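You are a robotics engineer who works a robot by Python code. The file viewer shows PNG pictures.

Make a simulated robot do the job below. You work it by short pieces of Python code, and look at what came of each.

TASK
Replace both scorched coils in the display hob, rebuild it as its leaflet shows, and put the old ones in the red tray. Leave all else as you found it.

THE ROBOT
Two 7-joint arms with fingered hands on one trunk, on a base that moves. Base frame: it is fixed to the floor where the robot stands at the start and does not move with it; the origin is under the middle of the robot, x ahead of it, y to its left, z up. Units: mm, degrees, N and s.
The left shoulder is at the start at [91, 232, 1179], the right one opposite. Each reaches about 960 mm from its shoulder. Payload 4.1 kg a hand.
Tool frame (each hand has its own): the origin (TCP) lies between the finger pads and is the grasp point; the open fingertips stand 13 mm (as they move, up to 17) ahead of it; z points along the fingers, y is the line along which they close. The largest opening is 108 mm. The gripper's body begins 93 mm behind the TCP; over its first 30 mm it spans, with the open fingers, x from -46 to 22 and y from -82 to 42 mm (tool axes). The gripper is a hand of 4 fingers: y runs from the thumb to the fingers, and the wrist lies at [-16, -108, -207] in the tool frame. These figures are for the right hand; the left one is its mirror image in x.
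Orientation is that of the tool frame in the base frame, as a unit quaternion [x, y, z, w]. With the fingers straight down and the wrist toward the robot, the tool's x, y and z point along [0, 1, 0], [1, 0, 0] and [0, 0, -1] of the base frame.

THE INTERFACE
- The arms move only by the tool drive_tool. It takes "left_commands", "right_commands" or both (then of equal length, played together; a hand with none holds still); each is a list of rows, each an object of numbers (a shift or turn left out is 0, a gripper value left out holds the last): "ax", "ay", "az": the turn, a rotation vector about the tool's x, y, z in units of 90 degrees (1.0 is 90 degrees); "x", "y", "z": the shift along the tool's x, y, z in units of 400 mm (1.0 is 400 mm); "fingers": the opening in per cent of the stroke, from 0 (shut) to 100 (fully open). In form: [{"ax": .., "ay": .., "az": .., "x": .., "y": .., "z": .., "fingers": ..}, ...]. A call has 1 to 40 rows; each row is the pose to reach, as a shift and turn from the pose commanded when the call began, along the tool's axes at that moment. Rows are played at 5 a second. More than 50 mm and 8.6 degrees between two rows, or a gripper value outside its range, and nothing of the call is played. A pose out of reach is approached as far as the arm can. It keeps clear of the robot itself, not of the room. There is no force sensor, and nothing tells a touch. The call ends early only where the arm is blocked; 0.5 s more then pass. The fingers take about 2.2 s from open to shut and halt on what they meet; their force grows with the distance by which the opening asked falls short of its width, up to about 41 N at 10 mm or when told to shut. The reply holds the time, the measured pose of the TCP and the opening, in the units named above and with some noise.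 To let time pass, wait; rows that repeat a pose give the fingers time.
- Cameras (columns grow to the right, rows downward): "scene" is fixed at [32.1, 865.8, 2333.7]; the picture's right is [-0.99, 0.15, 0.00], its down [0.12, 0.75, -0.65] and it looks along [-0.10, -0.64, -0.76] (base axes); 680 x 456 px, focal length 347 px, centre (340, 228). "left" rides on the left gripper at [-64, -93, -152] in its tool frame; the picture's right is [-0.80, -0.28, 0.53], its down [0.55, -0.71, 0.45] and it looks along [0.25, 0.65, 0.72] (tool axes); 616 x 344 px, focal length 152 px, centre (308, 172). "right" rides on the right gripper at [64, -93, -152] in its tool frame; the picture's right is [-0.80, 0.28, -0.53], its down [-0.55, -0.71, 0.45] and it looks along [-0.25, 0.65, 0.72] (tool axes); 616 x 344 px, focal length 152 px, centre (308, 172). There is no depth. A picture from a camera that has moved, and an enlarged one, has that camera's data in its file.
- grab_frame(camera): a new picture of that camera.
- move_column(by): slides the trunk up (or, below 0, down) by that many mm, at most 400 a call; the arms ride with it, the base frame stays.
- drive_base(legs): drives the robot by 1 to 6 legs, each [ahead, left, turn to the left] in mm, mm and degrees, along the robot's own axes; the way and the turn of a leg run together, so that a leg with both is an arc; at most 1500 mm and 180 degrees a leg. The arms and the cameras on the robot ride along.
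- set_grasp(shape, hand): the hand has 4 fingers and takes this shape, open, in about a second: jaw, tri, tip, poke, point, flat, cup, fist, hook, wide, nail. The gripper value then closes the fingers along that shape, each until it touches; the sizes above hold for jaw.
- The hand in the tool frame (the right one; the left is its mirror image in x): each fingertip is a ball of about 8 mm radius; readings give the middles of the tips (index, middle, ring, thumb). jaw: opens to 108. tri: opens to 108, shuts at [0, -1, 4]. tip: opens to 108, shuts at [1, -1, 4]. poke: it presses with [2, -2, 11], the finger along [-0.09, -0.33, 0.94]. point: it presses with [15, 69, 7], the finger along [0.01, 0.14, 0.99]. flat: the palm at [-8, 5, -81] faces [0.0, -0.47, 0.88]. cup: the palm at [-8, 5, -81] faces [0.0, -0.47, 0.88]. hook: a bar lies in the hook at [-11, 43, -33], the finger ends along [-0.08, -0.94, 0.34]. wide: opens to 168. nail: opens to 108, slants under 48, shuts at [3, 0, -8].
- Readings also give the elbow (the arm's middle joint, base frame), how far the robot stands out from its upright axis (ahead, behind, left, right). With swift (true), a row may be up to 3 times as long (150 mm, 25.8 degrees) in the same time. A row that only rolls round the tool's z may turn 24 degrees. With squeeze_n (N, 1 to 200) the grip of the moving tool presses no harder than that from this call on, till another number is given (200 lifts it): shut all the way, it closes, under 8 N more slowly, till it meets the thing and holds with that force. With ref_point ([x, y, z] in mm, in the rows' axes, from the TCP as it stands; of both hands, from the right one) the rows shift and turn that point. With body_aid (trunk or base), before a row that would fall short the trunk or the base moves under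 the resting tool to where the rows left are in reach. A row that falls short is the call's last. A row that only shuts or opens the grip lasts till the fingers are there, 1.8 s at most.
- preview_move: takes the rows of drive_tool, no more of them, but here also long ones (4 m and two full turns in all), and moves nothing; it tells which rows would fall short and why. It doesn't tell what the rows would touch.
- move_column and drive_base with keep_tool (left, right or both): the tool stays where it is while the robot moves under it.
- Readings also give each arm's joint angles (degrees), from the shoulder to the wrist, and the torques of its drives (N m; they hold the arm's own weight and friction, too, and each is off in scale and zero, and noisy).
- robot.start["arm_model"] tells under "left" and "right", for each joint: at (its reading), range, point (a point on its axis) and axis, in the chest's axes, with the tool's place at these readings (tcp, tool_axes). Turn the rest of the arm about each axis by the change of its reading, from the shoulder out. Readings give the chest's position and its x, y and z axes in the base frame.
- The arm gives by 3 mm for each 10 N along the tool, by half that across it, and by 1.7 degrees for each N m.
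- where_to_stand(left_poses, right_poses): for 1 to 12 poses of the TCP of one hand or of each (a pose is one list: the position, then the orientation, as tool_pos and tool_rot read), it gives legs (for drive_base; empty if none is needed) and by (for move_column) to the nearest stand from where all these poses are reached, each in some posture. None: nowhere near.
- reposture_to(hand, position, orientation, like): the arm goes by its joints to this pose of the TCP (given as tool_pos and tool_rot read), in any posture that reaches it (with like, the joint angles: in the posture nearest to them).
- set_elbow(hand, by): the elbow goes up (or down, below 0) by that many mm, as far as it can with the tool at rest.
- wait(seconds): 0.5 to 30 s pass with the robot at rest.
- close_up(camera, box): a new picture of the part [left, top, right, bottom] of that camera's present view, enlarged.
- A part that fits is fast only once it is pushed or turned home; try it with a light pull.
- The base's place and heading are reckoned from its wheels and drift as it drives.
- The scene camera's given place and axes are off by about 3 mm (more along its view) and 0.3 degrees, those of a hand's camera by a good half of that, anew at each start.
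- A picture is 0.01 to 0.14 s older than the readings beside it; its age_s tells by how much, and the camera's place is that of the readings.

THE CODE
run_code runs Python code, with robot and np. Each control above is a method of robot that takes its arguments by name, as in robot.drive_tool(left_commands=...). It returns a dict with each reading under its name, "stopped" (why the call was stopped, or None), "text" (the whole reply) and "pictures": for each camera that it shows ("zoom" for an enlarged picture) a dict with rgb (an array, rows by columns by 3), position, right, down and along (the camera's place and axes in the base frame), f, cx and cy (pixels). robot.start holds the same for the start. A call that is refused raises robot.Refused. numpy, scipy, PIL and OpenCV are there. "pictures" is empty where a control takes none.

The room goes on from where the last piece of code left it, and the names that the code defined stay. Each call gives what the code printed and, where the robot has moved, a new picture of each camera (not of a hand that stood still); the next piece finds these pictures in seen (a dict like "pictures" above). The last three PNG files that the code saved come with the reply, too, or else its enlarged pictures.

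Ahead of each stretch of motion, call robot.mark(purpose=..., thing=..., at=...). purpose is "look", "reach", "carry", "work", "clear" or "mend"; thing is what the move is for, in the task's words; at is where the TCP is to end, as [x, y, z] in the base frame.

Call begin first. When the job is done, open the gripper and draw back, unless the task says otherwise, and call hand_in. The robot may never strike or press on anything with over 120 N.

Request:
begin()

```text
The code runs in /workdir/runs/start0.
t: 0.0
left_tool_pos: [602.1, -44.1, 1097.1]
left_tool_rot: [0.707, 0.707, 0.0, -0.001]
left_grip_width: 107.6
left_shape: jaw
left_fingertips: [[-9.5, 60.4, 4.3], [10.1, 62.4, 3.4], [28.4, 61.4, 0.2], [6.9, -61.3, 1.9]]
left_joint angles: [99.8, 36.4, -65.6, 93.3, -111.1, 91.8, -103.7]
left_joint torques: [17.32, 8.49, 7.97, -2.17, 0.11, -0.22, -0.17]
left_elbow: [454.9, 302.1, 1282.7]
right_tool_pos: [428.7, -491.9, 1052.0]
right_tool_rot: [0.707, 0.707, -0.001, 0.0]
right_grip_width: 107.6
right_shape: jaw
right_fingertips: [[8.7, 60.9, 4.3], [-9.0, 61.8, 3.6], [-27.9, 61.6, 0.1], [-7.1, -61.1, 2.2]]
right_joint angles: [12.3, 146.9, -52.4, 130.1, 8.7, 7.6, 115.3]
right_joint torques: [4.51, 13.93, 4.47, -5.47, 0.47, -0.41, 0.01]
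right_elbow: [46.2, -465.8, 1459.4]
trunk travel left (down, up): [-662.0, 278.0]
robot x, y, heading: [-1.2, -1.9, 0.0]
stands out: [684.0, 289.0, 366.0, 590.0]
chest position: [3.3, -3.0, 1154.7]
chest axes: [[1.0, 0.0, -0.0032], [0.0, 1.0, 0.0017], [0.0032, -0.0017, 1.0]]
at 0 s; pictures: scene, right, left
```

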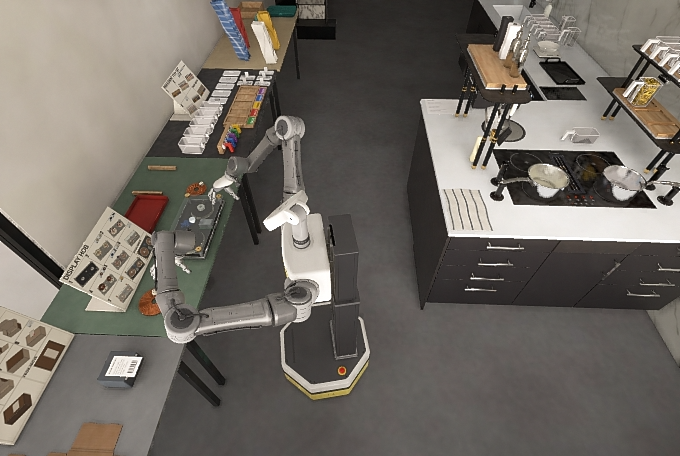

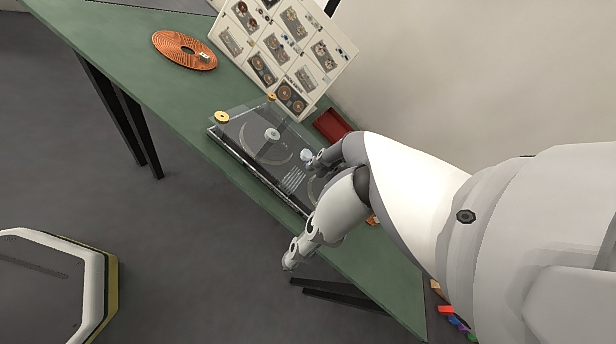

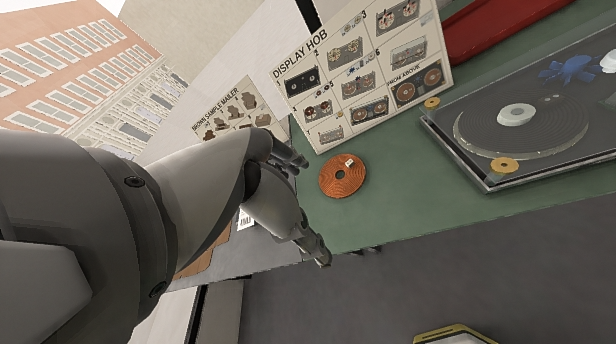

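```python
from PIL import Image
def sv(p,name):
    Image.fromarray(p['rgb']).save(name)
def zoom(cam,box,name=None):
    r=robot.close_up(camera=cam,box=box)
    p=r['pictures']['zoom']
    if name: sv(p,name)
    return p
z1=zoom('left',[265,0,460,160],'z1.png')
z2=zoom('right',[200,0,370,130],'z2.png')
z3=zoom('scene',[50,150,250,330],'z3.png')
print(z1['rgb'].shape, {k:v for k,v in z1.items() if k!='rgb'})
print(robot.start.keys())
print(robot.start['arm_model'])
```

```text
(344, 616, 3) {'position': array([ 508.4, -108.8, 1248.7]), 'right': array([-0.2847, -0.7969, -0.5327]), 'down': array([-0.7054,  0.5505, -0.4465]), 'along': array([ 0.6491,  0.2487, -0.7189]), 'f': 327.0, 'cx': 190.8, 'cy': 369.8, 'age_s': 0.04}
dict_keys(['stopped', 'text', 't', 'left_tool_pos', 'left_tool_rot', 'left_grip_width', 'left_shape', 'left_fingertips', 'left_joint angles', 'left_joint torques', 'left_elbow', 'right_tool_pos', 'right_tool_rot', 'right_grip_width', 'right_shape', 'right_fingertips', 'right_joint angles', 'right_joint torques', 'right_elbow', 'trunk travel left (down, up)', 'robot x, y, heading', 'stands out', 'chest position', 'chest axes', 'pictures', 'arm_model'])
{'left': {'at': [99.84, 36.37, -65.62, 93.34, -111.11, 91.79, -103.67], 'range': [[-66.0, 170.0], [-23.0, 147.0], [-147.0, 147.0], [2.0, 144.0], [-164.0, 164.0], [-115.0, 115.0], [-172.0, 172.0]], 'point': [[66.3, 167.6, 0.2], [87.6, 233.7, 24.5], [194.4, 264.3, 53.7], [450.7, 305.6, 127.6], [498.2, 209.6, 153.9], [485.8, -23.8, 153.8], [519.2, -23.9, 110.0]], 'axis': [[0.0009, -0.9558, -0.2939], [-0.174, -0.2896, 0.9412], [-0.9298, -0.2666, -0.2539], [0.2924, -0.1157, -0.9493], [-0.1691, 0.9708, -0.1703], [0.7727, 0.2378, 0.5885], [-0.6062, 0.0018, 0.7953]], 'slides': [False, False, False, False, False, False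, False], 'tcp': [595.2, -40.4, -52.5], 'tool_axes': [[-0.0001, 1.0, -0.0023], [1.0, 0.0001, 0.0055], [0.0055, -0.0023, -1.0]]}, 'right': {'at': [12.28, 146.91, -52.37, 130.15, 8.7, 7.57, 115.3], 'range': [[-66.0, 170.0], [-23.0, 147.0], [-147.0, 147.0], [2.0, 144.0], [-164.0, 164.0], [-115.0, 115.0], [-172.0, 172.0]], 'point': [[66.3, -163.7, 0.8], [70.9, -237.2, 1.4], [55.0, -300.2, 96.1], [40.8, -466.9, 307.8], [120.4, -505.6, 242.1], [312.1, -504.9, 108.3], [345.4, -505.0, 64.6]], 'axis': [[-0.001, -0.9548, 0.2971], [-0.9765, -0.0632, -0.2062], [-0.1386, -0.5489, 0.8243], [0.6724, 0.559, 0.4852], [0.6451, -0.1212, -0.7544], [0.7195, 0.4285, 0.5465], [0.6056, -0.0022, -0.7957]], 'slides': [False, False, False, False, False, False, False], 'tcp': [421.3, -489.2, -98.1], 'tool_axes': [[0.0002, 1.0, -0.0026], [1.0, -0.0002, 0.0048], [0.0048, -0.0026, -1.0]]}}
at 0 s; pictures: z1.png, z2.png, z3.png
```

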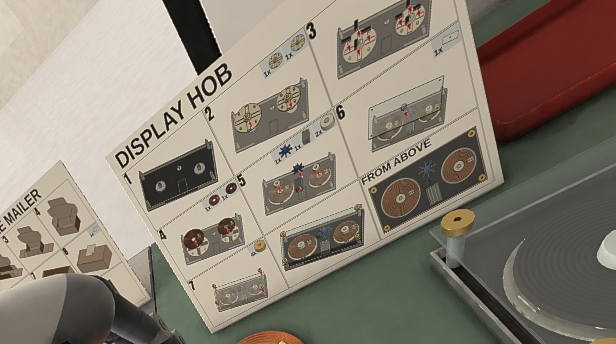

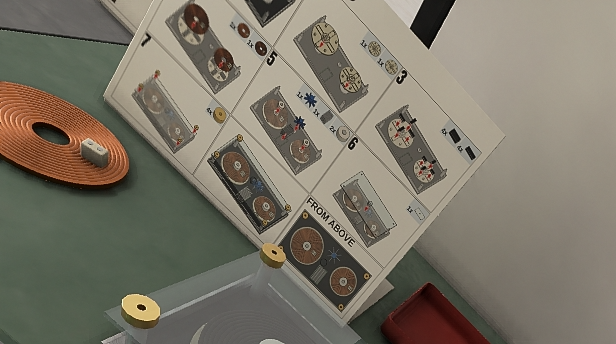

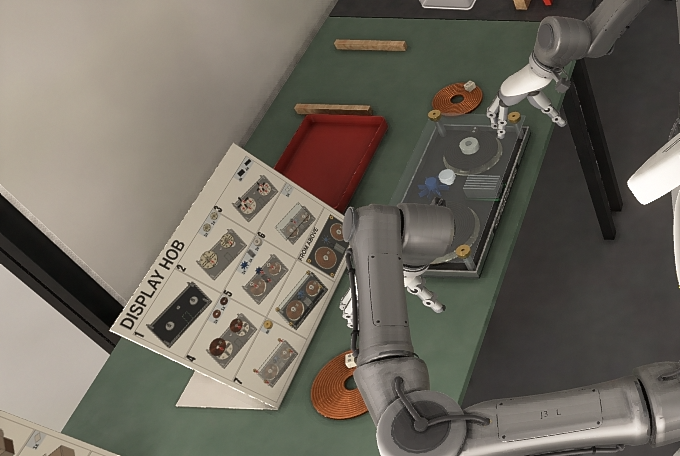

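```python
z1=zoom('left',[275,55,365,125],'z1.png')
z2=zoom('left',[320,10,420,68],'z2.png')
z3=zoom('left',[345,55,450,115],'z3.png')
```

```text
at 0 s; pictures: z1.png, z2.png, z3.png
```

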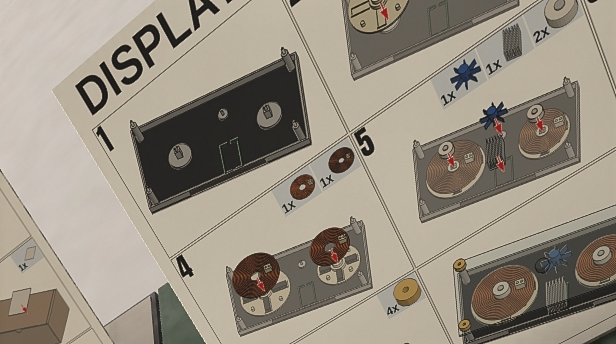

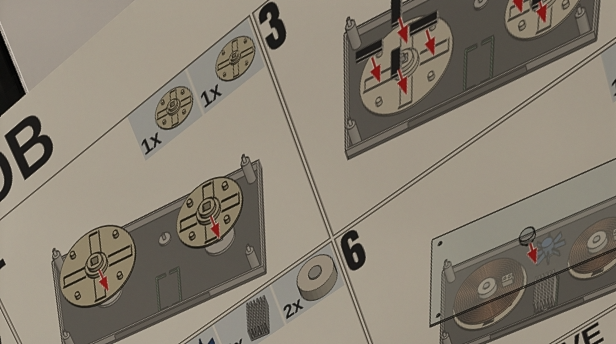

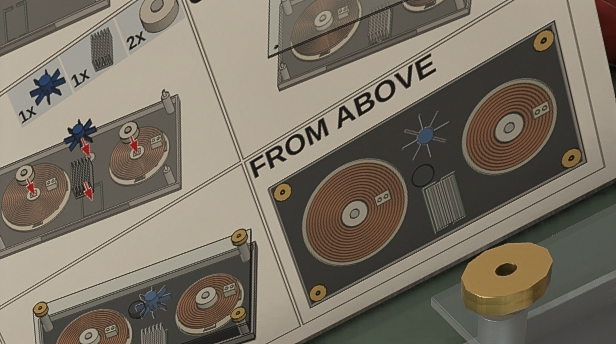

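```python
import cv2
from scipy.spatial.transform import Rotation as Rot
def ray(p,u,v):
    d=np.array(p['along'])+np.array(p['right'])*(u-p['cx'])/p['f']+np.array(p['down'])*(v-p['cy'])/p['f']
    return np.array(p['position'],float), d/np.linalg.norm(d)
def proj(p,P):
    q=np.array(P,float)-np.array(p['position'])
    z=q@np.array(p['along'])
    return np.stack([p['cx']+p['f']*(q@np.array(p['right']))/z, p['cy']+p['f']*(q@np.array(p['down']))/z],-1)
def onz(p,u,v,z):
    o,d=ray(p,u,v); return o+d*(z-o[2])/d[2]
def tri(*obs):
    A=np.zeros((3,3));b=np.zeros(3)
    rs=[ray(*o) for o in obs]
    for o,d in rs:
        M=np.eye(3)-np.outer(d,d);A+=M;b+=M@o
    P=np.linalg.solve(A,b)
    return P,[round(float(np.linalg.norm(np.cross(P-o,d))),1) for o,d in rs]
np.set_printoptions(precision=1,suppress=True)
L1=zoom('left',[410,30,616,200],'z1.png')
R1=zoom('right',[195,85,385,235],'z2.png')
S1=zoom('scene',[150,175,230,265],'z3.png')
```

```text
at 0 s; pictures: z1.png, z2.png, z3.png
```

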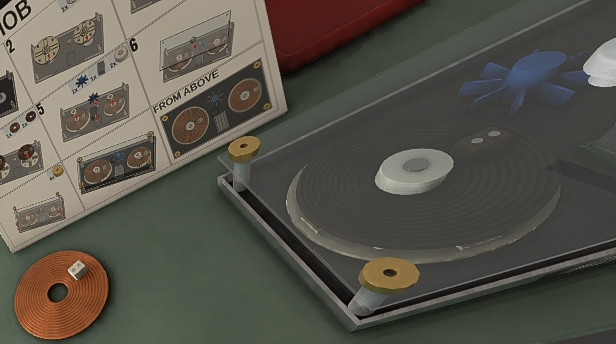

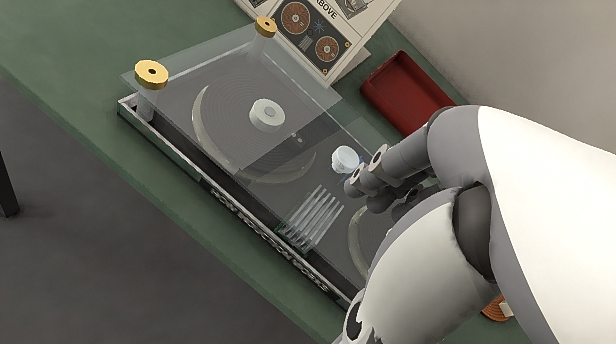

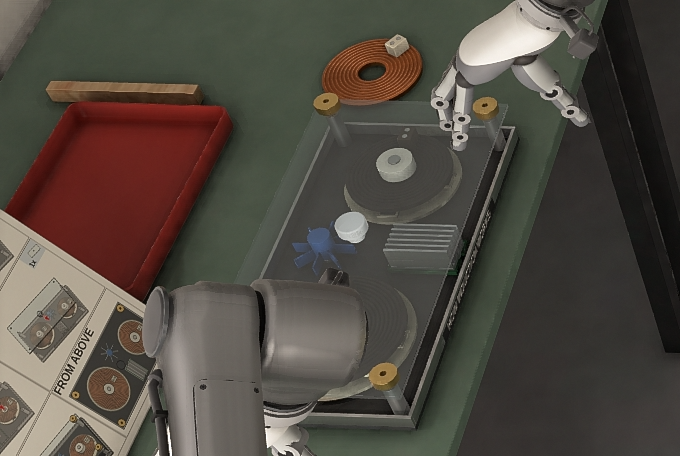

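```python
print('FL',tri((L1,389,273),(R1,152,71),(S1,384,373)))
print('BL',tri((L1,244,146),(R1,238,23)))
print('capL',tri((L1,415,164),(R1,267,112)))
print('knob',tri((R1,345,158),(S1,351,224)))
zz=tri((L1,389,273),(R1,152,71),(S1,384,373))[0][2]
print('FR',onz(S1,485,104,zz),'BR',onz(S1,326,101,zz))
print('coilL',tri((L1,58,292),(z2 if False else zoom('right',[140,15,230,85],'z1.png'),0,0)) if False else '')
a=zoom('right',[140,15,230,85],'z1.png')
b=zoom('left',[305,140,385,210],'z2.png')
c=zoom('scene',[170,170,220,205],'z3.png')
```

```text
FL (array([ 578.7, -296. ,  927. ]), [3.1, 1.3, 2.4])
BL (array([ 734. , -311.7,  934.7]), [16.6, 16.6])
capL (array([ 653. , -396.4,  901.6]), [3.5, 3.5])
knob (array([ 627.9, -497.9,  936.6]), [1.9, 1.9])
FR [ 504.4 -676.2  927. ] BR [ 684.6 -709.1  927. ]
coilL
at 0 s; pictures: z1.png, z2.png, z3.png
```

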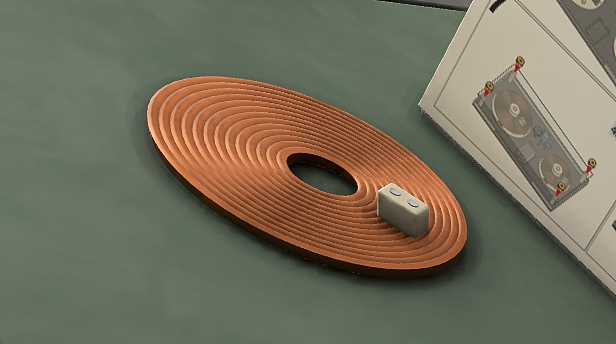

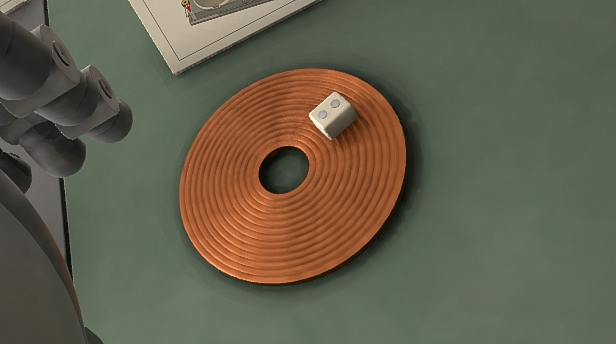

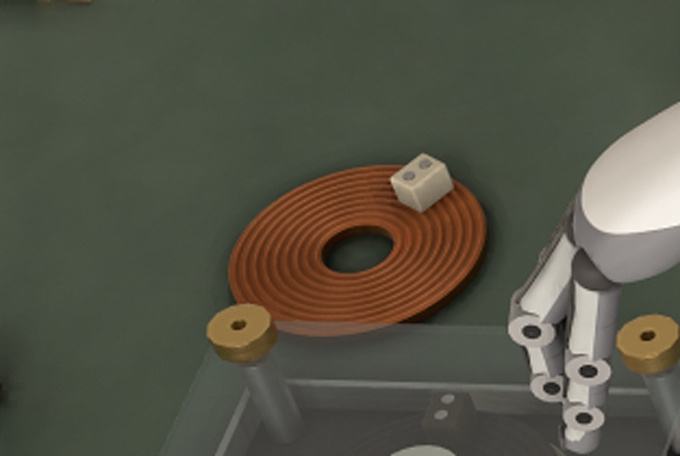

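```python
def blobs(p,lo,hi,minA=30):
    hsv=cv2.cvtColor(p['rgb'],cv2.COLOR_RGB2HSV)
    m=cv2.inRange(hsv,np.array(lo),np.array(hi))
    n,lab,st,ce=cv2.connectedComponentsWithStats(m)
    return [(np.round(ce[i],1).tolist(),st[i].tolist()) for i in range(1,n) if st[i,4]>=minA]
for nm,p in (('L1',L1),('R1',R1),('S1',S1)):
    print(nm,blobs(p,(15,90,110),(28,255,255),60))
def ortho(p,z,xr,yr,s=2.0):
    # image: up = +x, left = +y
    W=int((yr[1]-yr[0])*s);H=int((xr[1]-xr[0])*s)
    yy=yr[1]-(np.arange(W)+.5)/s; xx=xr[1]-(np.arange(H)+.5)/s
    X,Y=np.meshgrid(xx,yy,indexing='ij')
    P=np.stack([X,Y,np.full_like(X,z)],-1)
    uv=proj(p,P).astype(np.float32)
    return cv2.remap(p['rgb'],uv[...,0]-.5,uv[...,1]-.5,cv2.INTER_CUBIC)
def grid(im,xr,yr,s,step=50,col=(255,255,0)):
    im=im.copy()
    for x in np.arange(np.ceil(xr[0]/step)*step,xr[1],step):
        v=int((xr[1]-x)*s); cv2.line(im,(0,v),(12,v),col,1); cv2.putText(im,str(int(x)),(14,v+4),0,0.4,col,1)
        for y in np.arange(np.ceil(yr[0]/step)*step,yr[1],step):
            u=int((yr[1]-y)*s); cv2.drawMarker(im,(u,v),col,0,5,1)
    for y in np.arange(np.ceil(yr[0]/step)*step,yr[1],step):
        u=int((yr[1]-y)*s); cv2.line(im,(u,0),(u,12),col,1); cv2.putText(im,str(int(y)),(u-16,24),0,0.4,col,1)
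    return im
S2=zoom('scene',[60,140,260,330])
xr=(400,1150);yr=(-1150,150)
Image.fromarray(grid(ortho(S2,860,xr,yr,1),xr,yr,1,100)).save('z1.png')
```

```text
L1 [([243.5, 145.5], [228, 136, 32, 20, 434]), ([56.8, 169.3], [52, 165, 10, 9, 63]), ([389.5, 272.8], [359, 257, 60, 32, 1358])]
R1 [([266.7, 23.6], [256, 16, 21, 16, 203]), ([151.4, 71.7], [136, 61, 31, 27, 485])]
S1 [([54.0, 88.6], [47, 82, 19, 16, 149]), ([129.9, 87.4], [70, 82, 127, 15, 950]), ([325.6, 100.8], [314, 93, 25, 17, 300]), ([484.5, 106.1], [473, 97, 24, 22, 330]), ([382.3, 373.9], [369, 363, 28, 26, 474])]
at 0 s; pictures: z1.png
```

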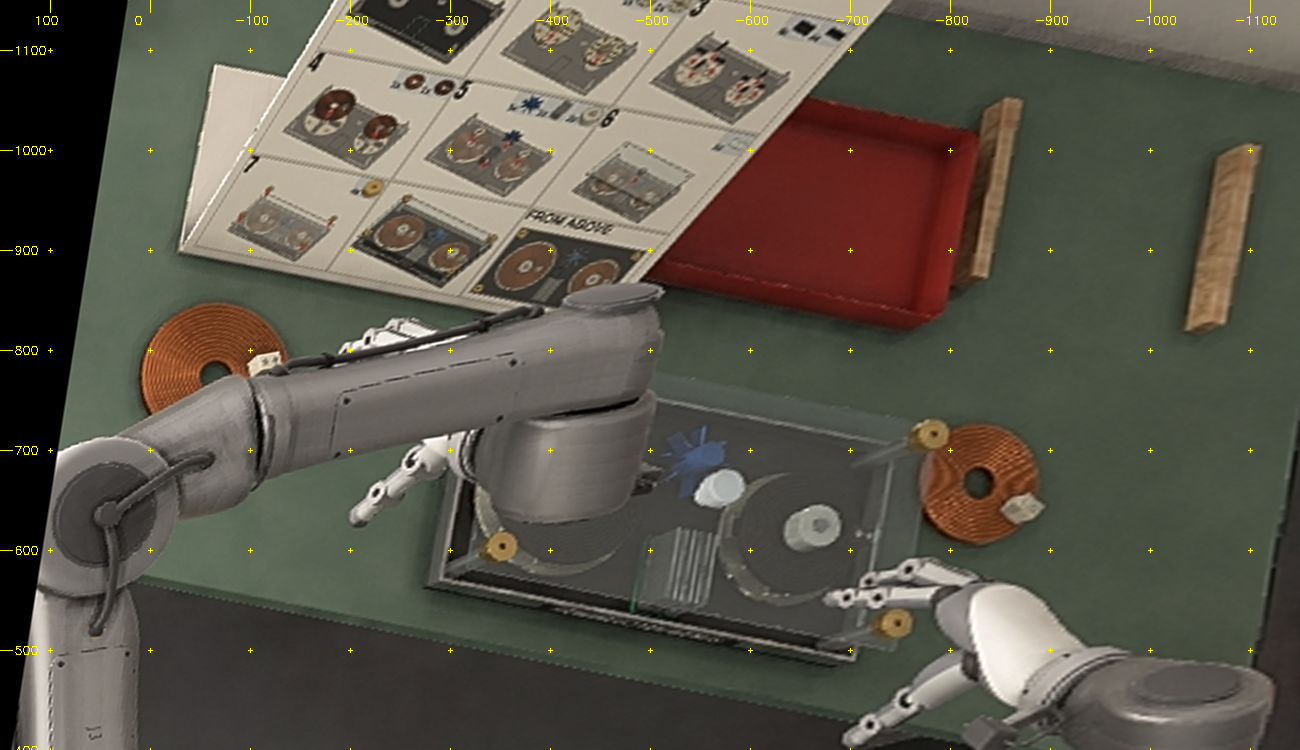

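```python
print('BL',tri((L1,243.5,145.5),(R1,266.7,23.6)))
print('FL',tri((L1,389.5,272.8),(R1,151.4,71),(S1,383.5,372)))
print('screws',tri((a,396,191),(b,322,114)),tri((a,413,204),(b,335,104)))
print('screws alt',tri((a,396,191),(b,335,104)),tri((a,413,204),(b,322,114)))
print('leaf corner',tri((a,419,105),(b,176,75)))
print('hole',tri((a,322,174),(b,284,170)))
for k in ('left','right','scene'):
    p=robot.start['pictures'][k]; print(k,{kk:np.round(v,4).tolist() for kk,v in p.items() if kk!='rgb'})
L2=zoom('left',[470,140,540,185],'z1.png')
R2=zoom('right',[200,100,260,140],'z2.png')
R3=zoom('right',[270,135,340,200],'z3.png')
```

```text
BL (array([ 758.8, -329.6,  926.4]), [1.9, 1.9])
FL (array([ 578.4, -296. ,  927.8]), [3.2, 2.0, 2.4])
screws (array([ 779.9, -104.1,  877.8]), [2.4, 2.4]) (array([ 781.5, -113.5,  876.7]), [2.5, 2.5])
screws alt (array([ 771.7, -112.4,  886.4]), [4.8, 4.8]) (array([ 790. , -105.1,  867.7]), [0.0, 0.0])
leaf corner (array([894.1, -34.1, 861.8]), [2.1, 2.1])
hole (array([771.9, -66.2, 861.3]), [2.8, 2.8])
left {'position': [508.4, -108.8, 1248.7], 'right': [-0.2847, -0.7969, -0.5327], 'down': [-0.7054, 0.5505, -0.4465], 'along': [0.6491, 0.2487, -0.7189], 'f': 152.1, 'cx': 308.0, 'cy': 172.0, 'age_s': 0.04}
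right {'position': [334.1, -427.6, 1205.4], 'right': [0.2853, -0.7972, 0.5321], 'down': [-0.7053, -0.5505, -0.4465], 'along': [0.6489, -0.248, -0.7194], 'f': 152.1, 'cx': 308.0, 'cy': 172.0, 'age_s': 0.026}
scene {'position': [32.1, 865.8, 2333.7], 'right': [-0.9882, 0.1534, 0.0], 'down': [0.1166, 0.7508, -0.6502], 'along': [-0.0997, -0.6425, -0.7598], 'f': 347.4, 'cx': 340.0, 'cy': 228.0, 'age_s': 0.028}
at 0 s; pictures: z1.png, z2.png, z3.png
```

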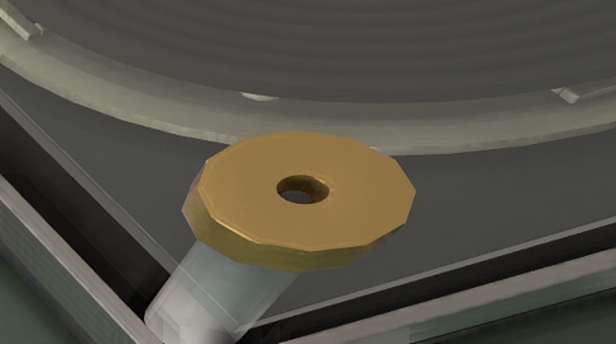

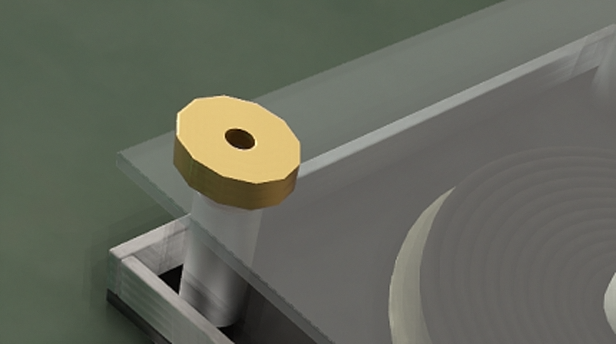

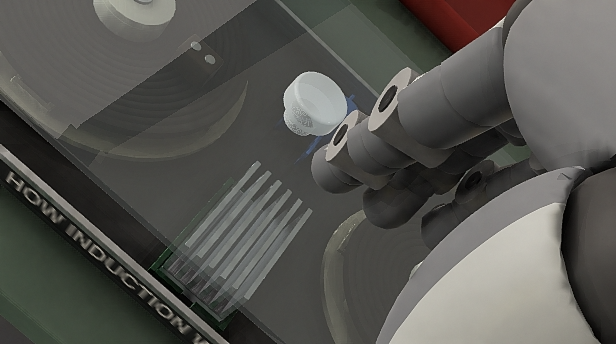

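```python
def big(p,name,k=2):
    Image.fromarray(p['rgb']).resize((int(p['rgb'].shape[1]*k),int(p['rgb'].shape[0]*k)),Image.LANCZOS).save(name)
big(zoom('left',[305,105,365,150]),'z1.png')
big(zoom('right',[205,20,275,70]),'z2.png')
big(zoom('left',[385,60,450,112]),'z3.png')
```

```text
at 0 s; pictures: z1.png, z2.png, z3.png
```

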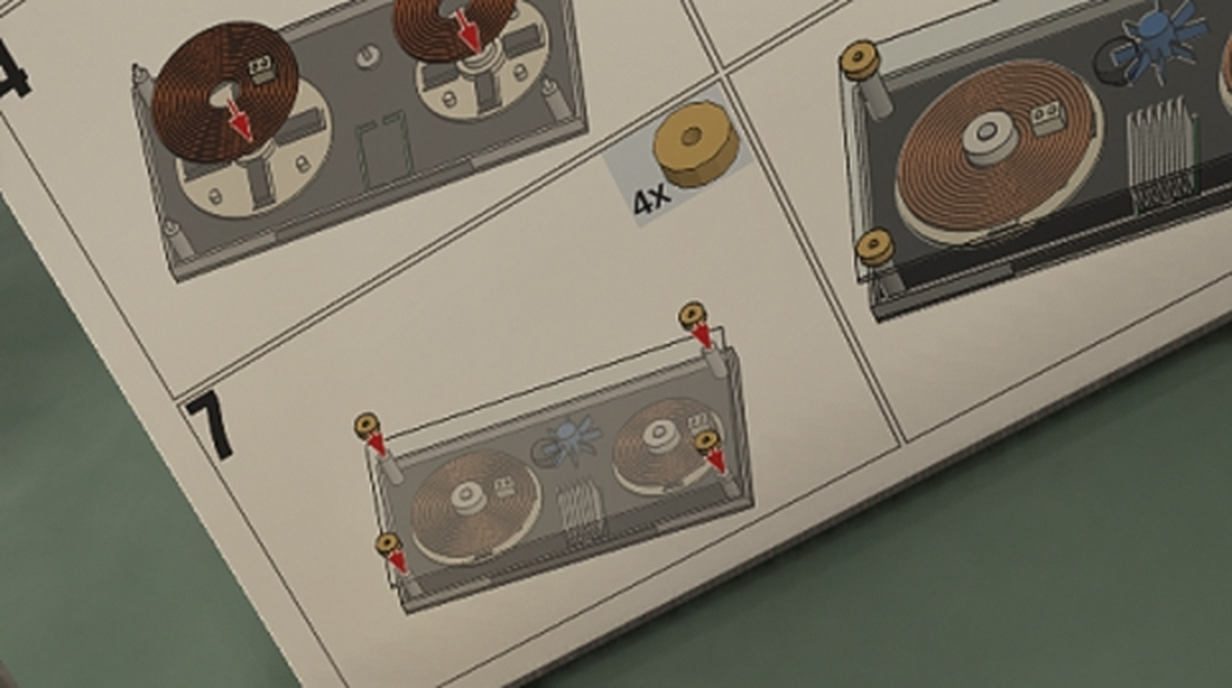

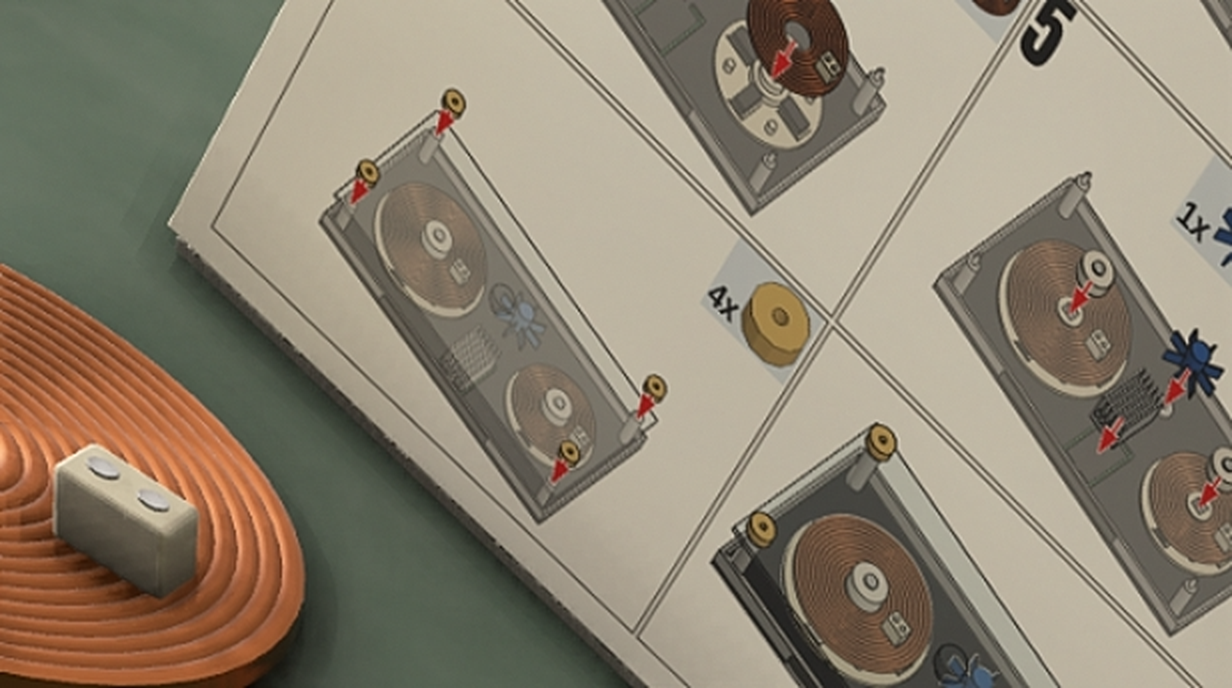

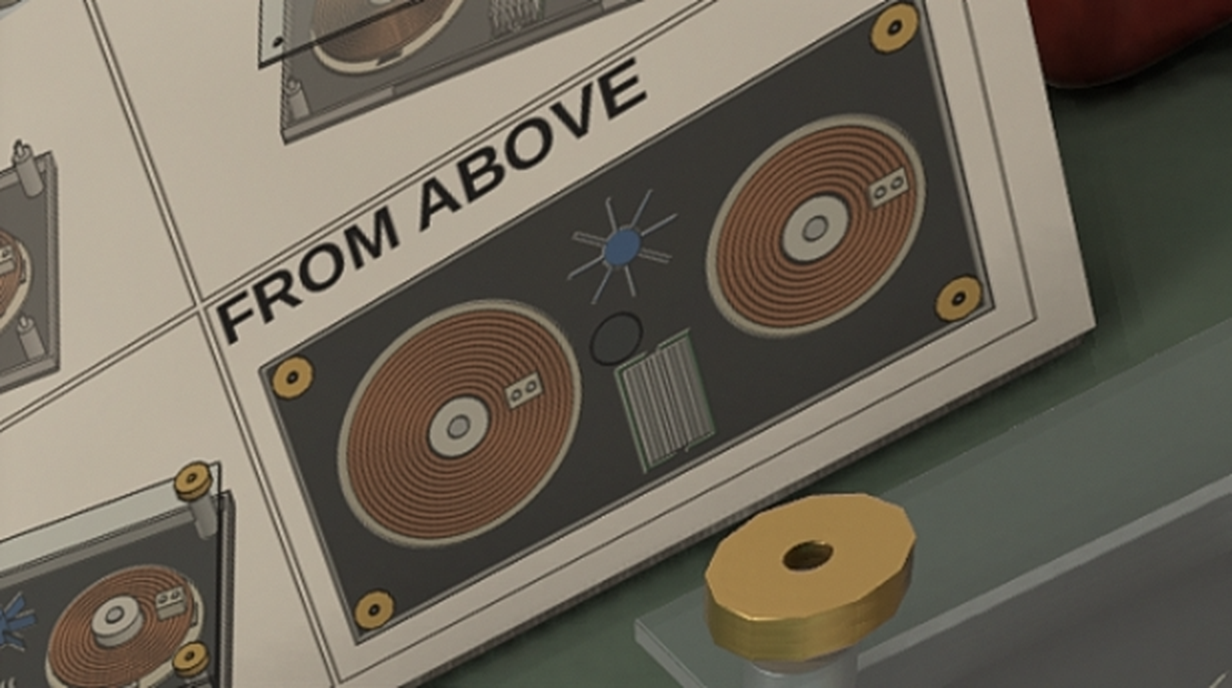

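```python
big(zoom('scene',[115,185,185,240]),'z1.png')
S3=zoom('scene',[115,150,225,225]); big(S3,'z2.png')
T1=zoom('left',[335,150,365,178]); big(T1,'z3.png')
```

```text
at 0 s; pictures: z1.png, z2.png, z3.png
```

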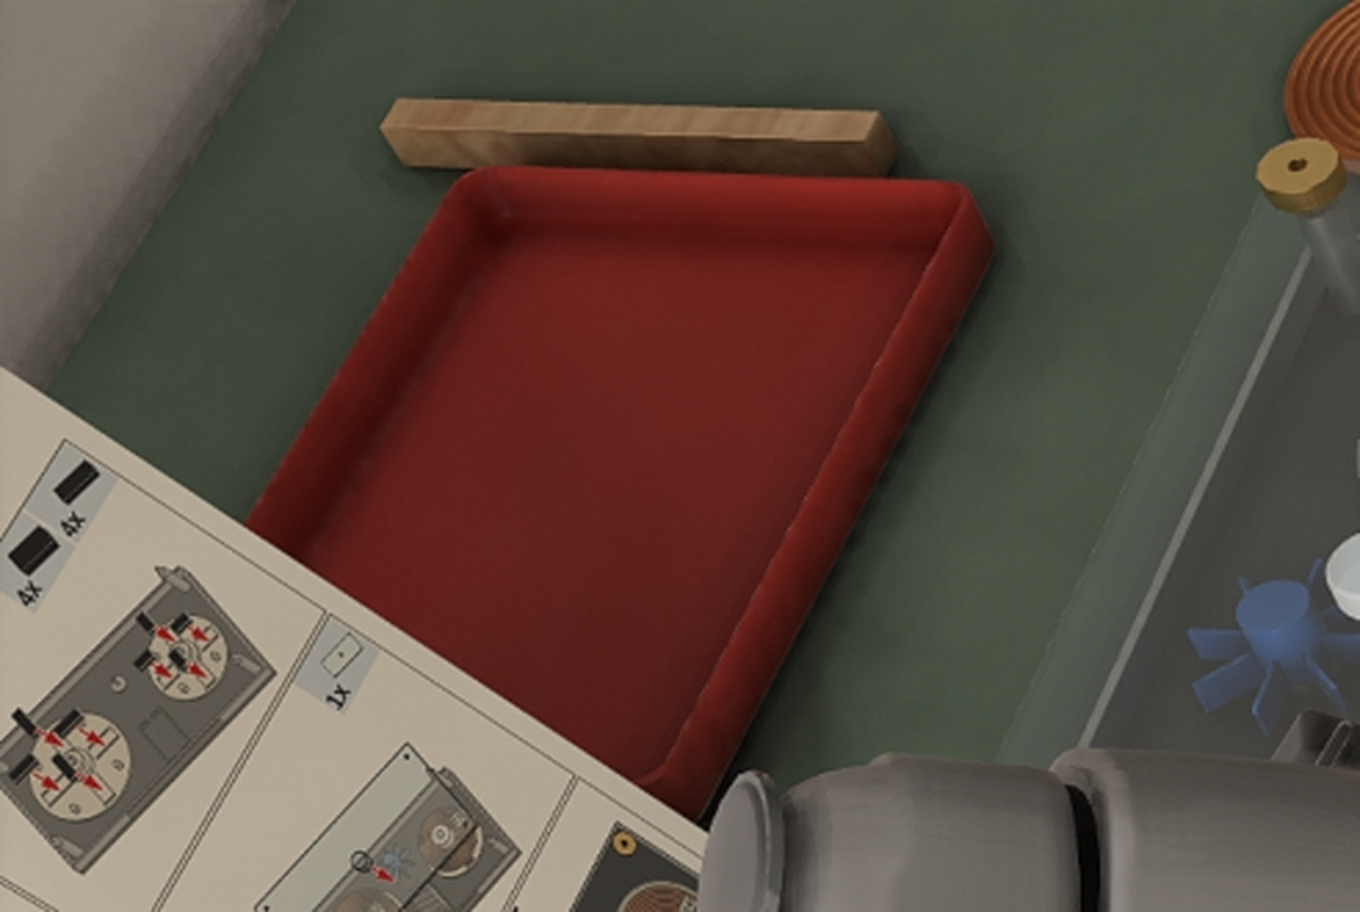

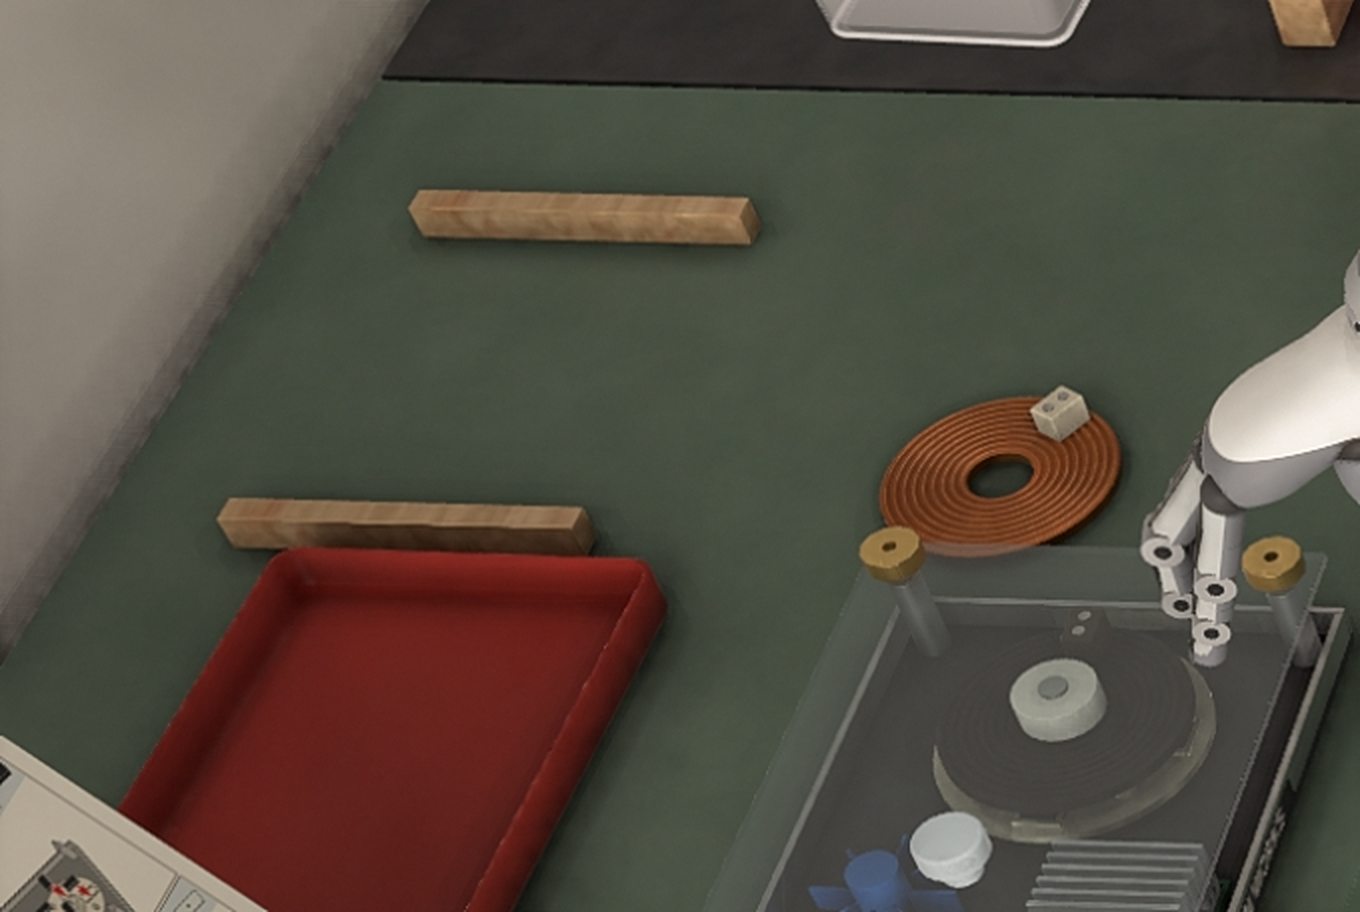

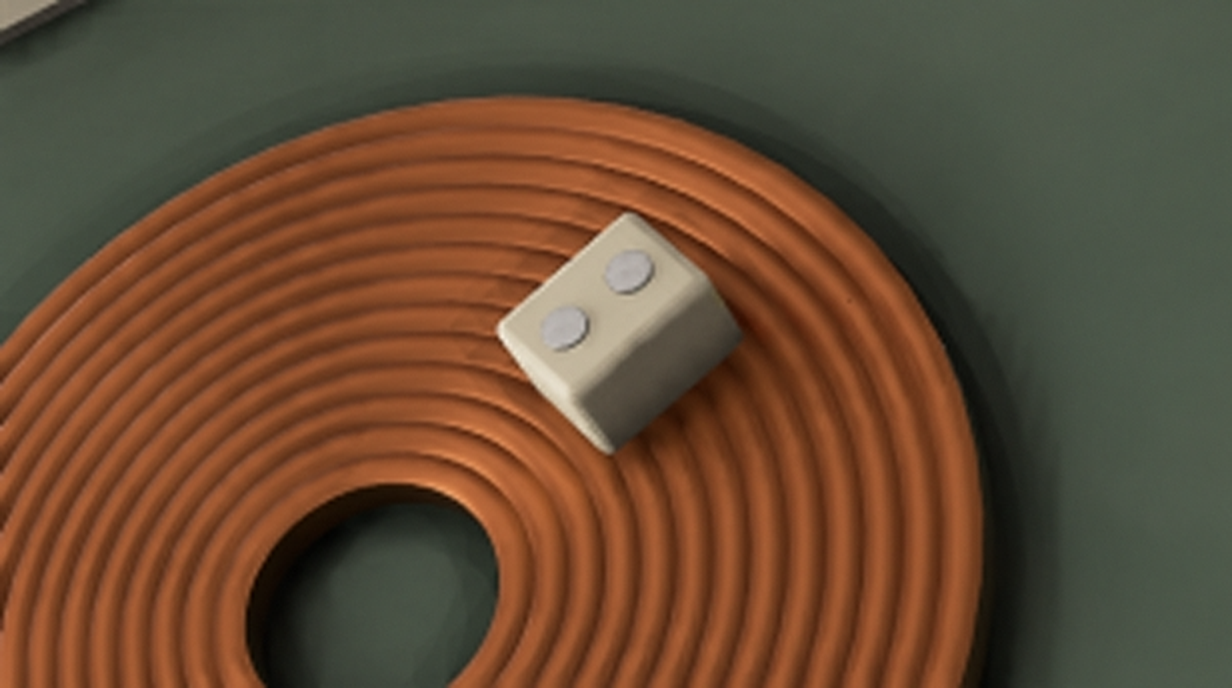

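```python
def height(p,top,bot,zb):
    B=onz(p,bot[0],bot[1],zb); o,d=ray(p,*top)
    t=((B-o)[:2]@d[:2])/(d[:2]@d[:2]); return B,(o+t*d)
h=lambda u,v:(u/2,v/2)
ZT=858
print('rest2',height(S3,h(741,216),h(752,245),ZT),height(S3,h(409,207),h(425,237),ZT))
print('rest1',height(S3,h(218,518),h(233,548),ZT))
for q in [(228,498),(588,506),(218,518),(575,531),(418,190),(750,197),(409,207),(741,216)]: print(onz(S3,*h(*q),882))
print('tray',[onz(S3,*h(*q),882) for q in [(285,548),(648,560)]], height(S3,h(648,565),h(665,612),ZT))
print('term',[onz(T1,*h(*q),877.5) for q in [(496,329),(628,211),(705,270),(572,402)]],height(T1,h(572,402),h(610,455),863),height(T1,h(705,272),h(743,330),863))
print('nut',[onz(L2,*q,927) for q in [(194,190),(416,190),(298,131),(304,250),(277,189),(329,189),(303,189)]])
print('nut h',height(R2,(268,182),(268,205),917),height(R2,(176,139),(174,161),917))
AM=robot.start['arm_model']
def fk(side,q):
    m=AM[side]; R=np.eye(3); t=np.zeros(3); pts=[]
    for i in range(7):
        ax=np.array(m['axis'][i]);ax/=np.linalg.norm(ax);p=np.array(m['point'][i])
        pts.append(R@p+t)
        Ri=Rot.from_rotvec(ax*np.radians(q[i]-m['at'][i])).as_matrix()
        t=R@(p-Ri@p)+t; R=R@Ri
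    return R@np.array(m['tcp'])+t, R@np.array(m['tool_axes']).T, pts
print(fk('left',AM['left']['at'])[:2])
```

```text
rest2 (array([  819.5, -1036.7,   858. ]), array([  818.5, -1037.1,   877.4])) (array([  994.1, -1070.5,   858. ]), array([  994. , -1070.5,   878.5]))
rest1 (array([1041.2, -835.6,  858. ]), array([1039.9, -836.4,  877.8]))
[1035.4 -845.7  882. ]
[ 857.3 -812.2  882. ]
[1037.  -831.4  882. ]
[ 860.6 -794.6  882. ]
[  989.8 -1079.9   882. ]
[  813.6 -1046.6   882. ]
[  991.7 -1065.9   882. ]
[  816.  -1031.2   882. ]
tray [array([ 999.5, -804. ,  882. ]), array([ 821.5, -767.9,  882. ])] (array([ 820.2, -755.6,  858. ]), array([ 817.4, -756.9,  888.5]))
term [array([787.6, -98.4, 877.5]), array([ 791.5, -118.9,  877.5]), array([ 778. , -122. ,  877.5]), array([ 772.5, -101. ,  877.5])] (array([ 773.3, -101. ,  863. ]), array([ 773.3, -101. ,  876.5])) (array([ 778.1, -122. ,  863. ]), array([ 778.1, -121.9,  877.1]))
nut [array([ 590.6, -284.9,  927. ]), array([ 572.6, -306.5,  927. ]), array([ 591.6, -305.1,  927. ]), array([ 571.9, -286.5,  927. ]), array([ 583.7, -293.5,  927. ]), array([ 579.5, -298.6,  927. ]), array([ 581.6, -296.1,  927. ])]
nut h (array([ 572.6, -308. ,  917. ]), array([ 572.2, -307.1,  925. ])) (array([ 567.5, -286.6,  917. ]), array([ 567.4, -286.4,  924.6]))
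(array([595.2, -40.4, -52.5]), array([[-0.,  1.,  0.],
       [ 1.,  0., -0.],
       [-0.,  0., -1.]]))
at 0 s; pictures: none, as the robot has not moved
```

```python
from scipy.optimize import least_squares
HC=np.array([631.5,-502.7]);HA=np.radians(-10.9)
def H2B(u,v,z=0):
    c,s=np.cos(HA),np.sin(HA); return np.array([HC[0]+c*u-s*v,HC[1]+s*u+c*v,z])
def B2H(P):
    c,s=np.cos(HA),np.sin(HA); d=np.array(P[:2])-HC; return np.array([c*d[0]+s*d[1],-s*d[0]+c*d[1],P[2]])
R0=np.array([[0,1,0],[1,0,0],[0,0,-1.]]).T
def Rz(a): return Rot.from_euler('z',a,degrees=True).as_matrix()
def Rdown(yaw): return Rz(yaw)@R0
def ik(side,P,R,q0,wc=0.02):
    rg=np.array(AM[side]['range']);mid=rg.mean(1);hw=(rg[:,1]-rg[:,0])/2
    def f(q):
        p,r,_=fk(side,q)
        return np.r_[p-P,Rot.from_matrix(r@R.T).as_rotvec()*300,wc*50*((q-mid)/hw)**3]
    s=least_squares(f,np.clip(q0,rg[:,0]+.1,rg[:,1]-.1),bounds=(rg[:,0],rg[:,1]),max_nfev=60)
    q=s.x; e=np.linalg.norm(s.fun[:6]); return q,e,np.min(np.minimum(q-rg[:,0],rg[:,1]-q)),fk(side,q)[2][3]
poses={'left':[('nFL',-92,194,920,0),('nBL',92,194,920,0),('nFL-45',-92,194,920,-45),('nBL-45',92,194,920,-45),('park',-80,300,862,-45),('cap',0,105,895,-45),('new',72,415,870,-67),('put',0,61,890,-90),('putH',0,61,980,-90)],
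'right':[('nFR',-92,-194,920,0),('nBR',92,-194,920,0),('nFR45',-92,-194,920,45),('nBR45',92,-194,920,45),('knob',0,0,930,45),('knob0',0,0,930,0),('rest0',379,-458,890,0),('rest45',379,-458,890,30),('oldL',0,61,890,90),('oldR',0,-160,890,90),('trayL',290,-50,875,45),('trayR',290,-180,875,45),('new',75,-350,870,60)]}
def evalstand(du,dv,zc):
    for side in poses:
        q0=np.array(AM[side]['at'])
        for nm,u,v,z,yaw in poses[side]:
            q,e,m,el=ik(side,np.array([u-du-3,v-dv,z-zc]),Rdown(yaw),q0)
            print(side,nm,np.round(q),'err',round(e,1),'margin',round(m),'elbow',np.round(el+[0,0,zc]))
evalstand(-470,-40,1155)
```

```text
left nFL [  28.   64.  -16.  144. -123.  100. -119.] err 34.9 margin 0 elbow [ 231.  568. 1028.]
left nBL [  82.   74.  -83.  120. -122.   63. -105.] err 0.0 margin 24 elbow [ 319.  536. 1236.]
left nFL-45 [  64.   97.  -74.  141. -105.   37. -158.] err 0.0 margin 3 elbow [ 176.  603. 1242.]
left nBL-45 [  89.   79. -101.  111.  -90.   29. -172.] err 18.5 margin 0 elbow [ 296.  546. 1262.]
left park [ 111.   99. -147.  129. -107.   11. -172.] err 20.9 margin 0 elbow [ 165.  591. 1296.]
left cap [  86.   73.  -94.  127. -116.   38. -138.] err 0.0 margin 17 elbow [ 330.  525. 1243.]
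left new [ 103.   73. -147.   82. -164.  -47. -116.] err 50.5 margin 0 elbow [ 314.  521. 1297.]
left put [ 125.   41. -143.  115. -144.  -19. -120.] err 0.0 margin 4 elbow [ 393.  308. 1403.]
left putH [ 138.   43. -146.  117. -149.  -27. -108.] err 0.0 margin 1 elbow [ 333.  300. 1472.]
right nFR [-66. 147.  38. 144.  22. -45. 127.] err 90.7 margin 0 elbow [ 294. -478. 1332.]
right nBR [-66. 147.  50. 133.  39. -46. 113.] err 51.5 margin 0 elbow [ 295. -473. 1336.]
right nFR45 [-52. 147.  20. 144. -16. -21. 123.] err 12.0 margin 0 elbow [ 267. -470. 1375.]
right nBR45 [-66. 147.  46. 125.  43. -14.  68.] err 26.9 margin 0 elbow [ 295. -475. 1335.]
right knob [-66. 147.  58. 142.  34. -27.  87.] err 128.1 margin 0 elbow [ 295. -470. 1340.]
right knob0 [-66. 147.  63. 144.  47. -48. 116.] err 168.2 margin 0 elbow [ 295. -469. 1342.]
right rest0 [ 72.  54. -77.  60.  76. -45.  28.] err 0.0 margin 58 elbow [ 398. -457. 1142.]
right rest45 [ 70.  43. -46.  34.  88. -61. -34.] err 0.0 margin 32 elbow [ 427. -402. 1115.]
right oldL [ 82.  36. -84.  99. -84.  42. 165.] err 0.0 margin 7 elbow [ 458. -333. 1157.]
right oldR [ 76.  68. -91. 112. -64.  38. 132.] err 0.0 margin 32 elbow [ 347. -515. 1195.]
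right trayL [ 74.  34. -74.  82.  69. -48.  22.] err 0.0 margin 57 elbow [ 450. -341. 1109.]
right trayR [ 58.  40. -48.  85.  66. -62.   3.] err 0.0 margin 53 elbow [ 403. -408. 1038.]
right new [ 63.  85. -85. 101. -56.  34. 126.] err 0.0 margin 43 elbow [ 242. -583. 1195.]
at 0 s; pictures: none, as the robot has not moved
```

```python
import time
def rodr(ax,a):
    K=np.array([[0,-ax[2],ax[1]],[ax[2],0,-ax[0]],[-ax[1],ax[0],0]]); return np.eye(3)+np.sin(a)*K+(1-np.cos(a))*K@K
MD={s:(np.array(AM[s]['axis'])/np.linalg.norm(AM[s]['axis'],axis=1)[:,None],np.array(AM[s]['point']),np.array(AM[s]['at']),np.array(AM[s]['tcp']),np.array(AM[s]['tool_axes']).T,np.array(AM[s]['range'])) for s in AM}
def fkj(side,q):
    axs,ps,at,tcp,TA,rg=MD[side];R=np.eye(3);t=np.zeros(3);P=[];A=[]
    for i in range(7):
        P.append(R@ps[i]+t);A.append(R@axs[i])
        Ri=rodr(axs[i],np.radians(q[i]-at[i]));t=R@(ps[i]-Ri@ps[i])+t;R=R@Ri
    p=R@tcp+t;P=np.array(P);A=np.array(A)
    return p,R@TA,P,np.vstack([np.cross(A,p-P).T,A.T*300])*np.pi/180
def ik2(side,P,R,q0,it=60,ns=1.0):
    rg=MD[side][5];mid=rg.mean(1);hw=(rg[:,1]-rg[:,0])/2;q=np.array(q0,float)
    for k in range(it):
        p,r,pts,J=fkj(side,q)
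        e=np.r_[P-p,cv2.Rodrigues(R@r.T)[0].ravel()*300]
        Ji=J.T@np.linalg.inv(J@J.T+np.eye(6)*0.05)
        dq=Ji@e
        if k<it-8: dq+=(np.eye(7)-Ji@J)@(-ns*8*((q-mid)/hw)**5)
        m=np.abs(dq).max()
        if m>15:dq*=15/m
        q=np.clip(q+dq,rg[:,0],rg[:,1])
    p,r,pts,J=fkj(side,q);e=np.r_[P-p,cv2.Rodrigues(R@r.T)[0].ravel()*300]
    return q,np.linalg.norm(e),np.min(np.minimum(q-rg[:,0],rg[:,1]-q)),pts[3]
seeds={'left':[[80,60,-70,100,-110,60,-110],[70,60,-60,100,70,-60,60],[40,40,-30,100,-100,60,-110],[40,40,-30,100,70,-60,60]],
'right':[[70,60,-70,100,-70,50,150],[70,60,-70,100,80,-50,20],[20,130,-50,120,10,10,110],[40,40,-30,100,70,-60,20]]}
def evalstand(du,dv,zc):
    for side in poses:
        for nm,u,v,z,yaw in poses[side]:
            out=[]
            for q0 in seeds[side]:
                q,e,m,el=ik2(side,np.array([u-du-3,v-dv,z-zc]),Rdown(yaw),q0)
                if e<2 and not any(np.abs(q-o[0]).max()<25 for o in out): out.append((q,m,el))
            print(side,nm,' | '.join(f"{np.round(q).astype(int).tolist()} m{m:.0f} ez{el[2]+zc:.0f}" for q,m,el in out))
t0=time.time();evalstand(-500,-40,1250);print(time.time()-t0)
```

```text
left nFL 
left nBL [71, 67, -83, 111, -133, 58, -104] m31 ez1266 | [49, 64, -71, 125, 29, -71, 82] m19 ez1163
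left nFL-45 [68, 86, -93, 133, -127, 30, -145] m11 ez1304
left nBL-45 [48, 69, -65, 120, 59, -43, 23] m24 ez1188
left park [23, 92, -69, 133, 32, -21, 33] m11 ez1249 | [-4, 79, -29, 135, 53, -40, 8] m9 ez1157
left cap [77, 65, -96, 118, -128, 33, -136] m26 ez1279 | [44, 63, -72, 133, 33, -52, 45] m11 ez1140
left new [30, 74, -39, 92, 109, -58, -58] m52 ez1169
left put [53, 57, -69, 123, 80, -49, -19] m21 ez1154
left putH [60, 61, -63, 128, 89, -54, -15] m16 ez1204
right nFR 
right nBR [54, 54, -75, 124, 28, -78, 88] m20 ez1148
right nFR45 [5, 19, 2, 134, -136, 102, 161] m10 ez893
right nBR45 [28, 30, -10, 101, -129, 84, 163] m9 ez976 | [54, 61, -71, 120, 50, -47, 35] m24 ez1174
right knob [24, 0, -16, 116, -159, 100, 169] m3 ez911 | [61, 38, -80, 127, 32, -68, 62] m17 ez1127
right knob0 [73, 29, -92, 127, 33, -96, 116] m17 ez1174
right rest0 [70, 33, -70, 21, 87, -39, 0] m19 ez1175
right rest45 
right oldL [72, 31, -85, 88, -86, 39, 154] m18 ez1178 | [64, 31, -77, 111, 66, -50, 2] m33 ez1126
right oldR [60, 59, -80, 100, -72, 42, 126] m44 ez1190 | [54, 60, -70, 123, 83, -47, -22] m21 ez1169
right trayL [73, 24, -84, 39, -71, 36, 153] m19 ez1170 | [67, 25, -71, 64, 68, -44, 9] m48 ez1139
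right trayR [68, 37, -81, 45, -65, 38, 141] m31 ez1169 | [63, 37, -67, 70, 76, -44, -2] m60 ez1145
right new [50, 74, -76, 89, -59, 34, 121] m51 ez1207 | [45, 74, -66, 111, 88, -36, -21] m33 ez1202 | [25, 62, -33, 110, 79, -58, -24] m34 ez1094
2.6909539699554443
at 0 s; pictures: none, as the robot has not moved
```

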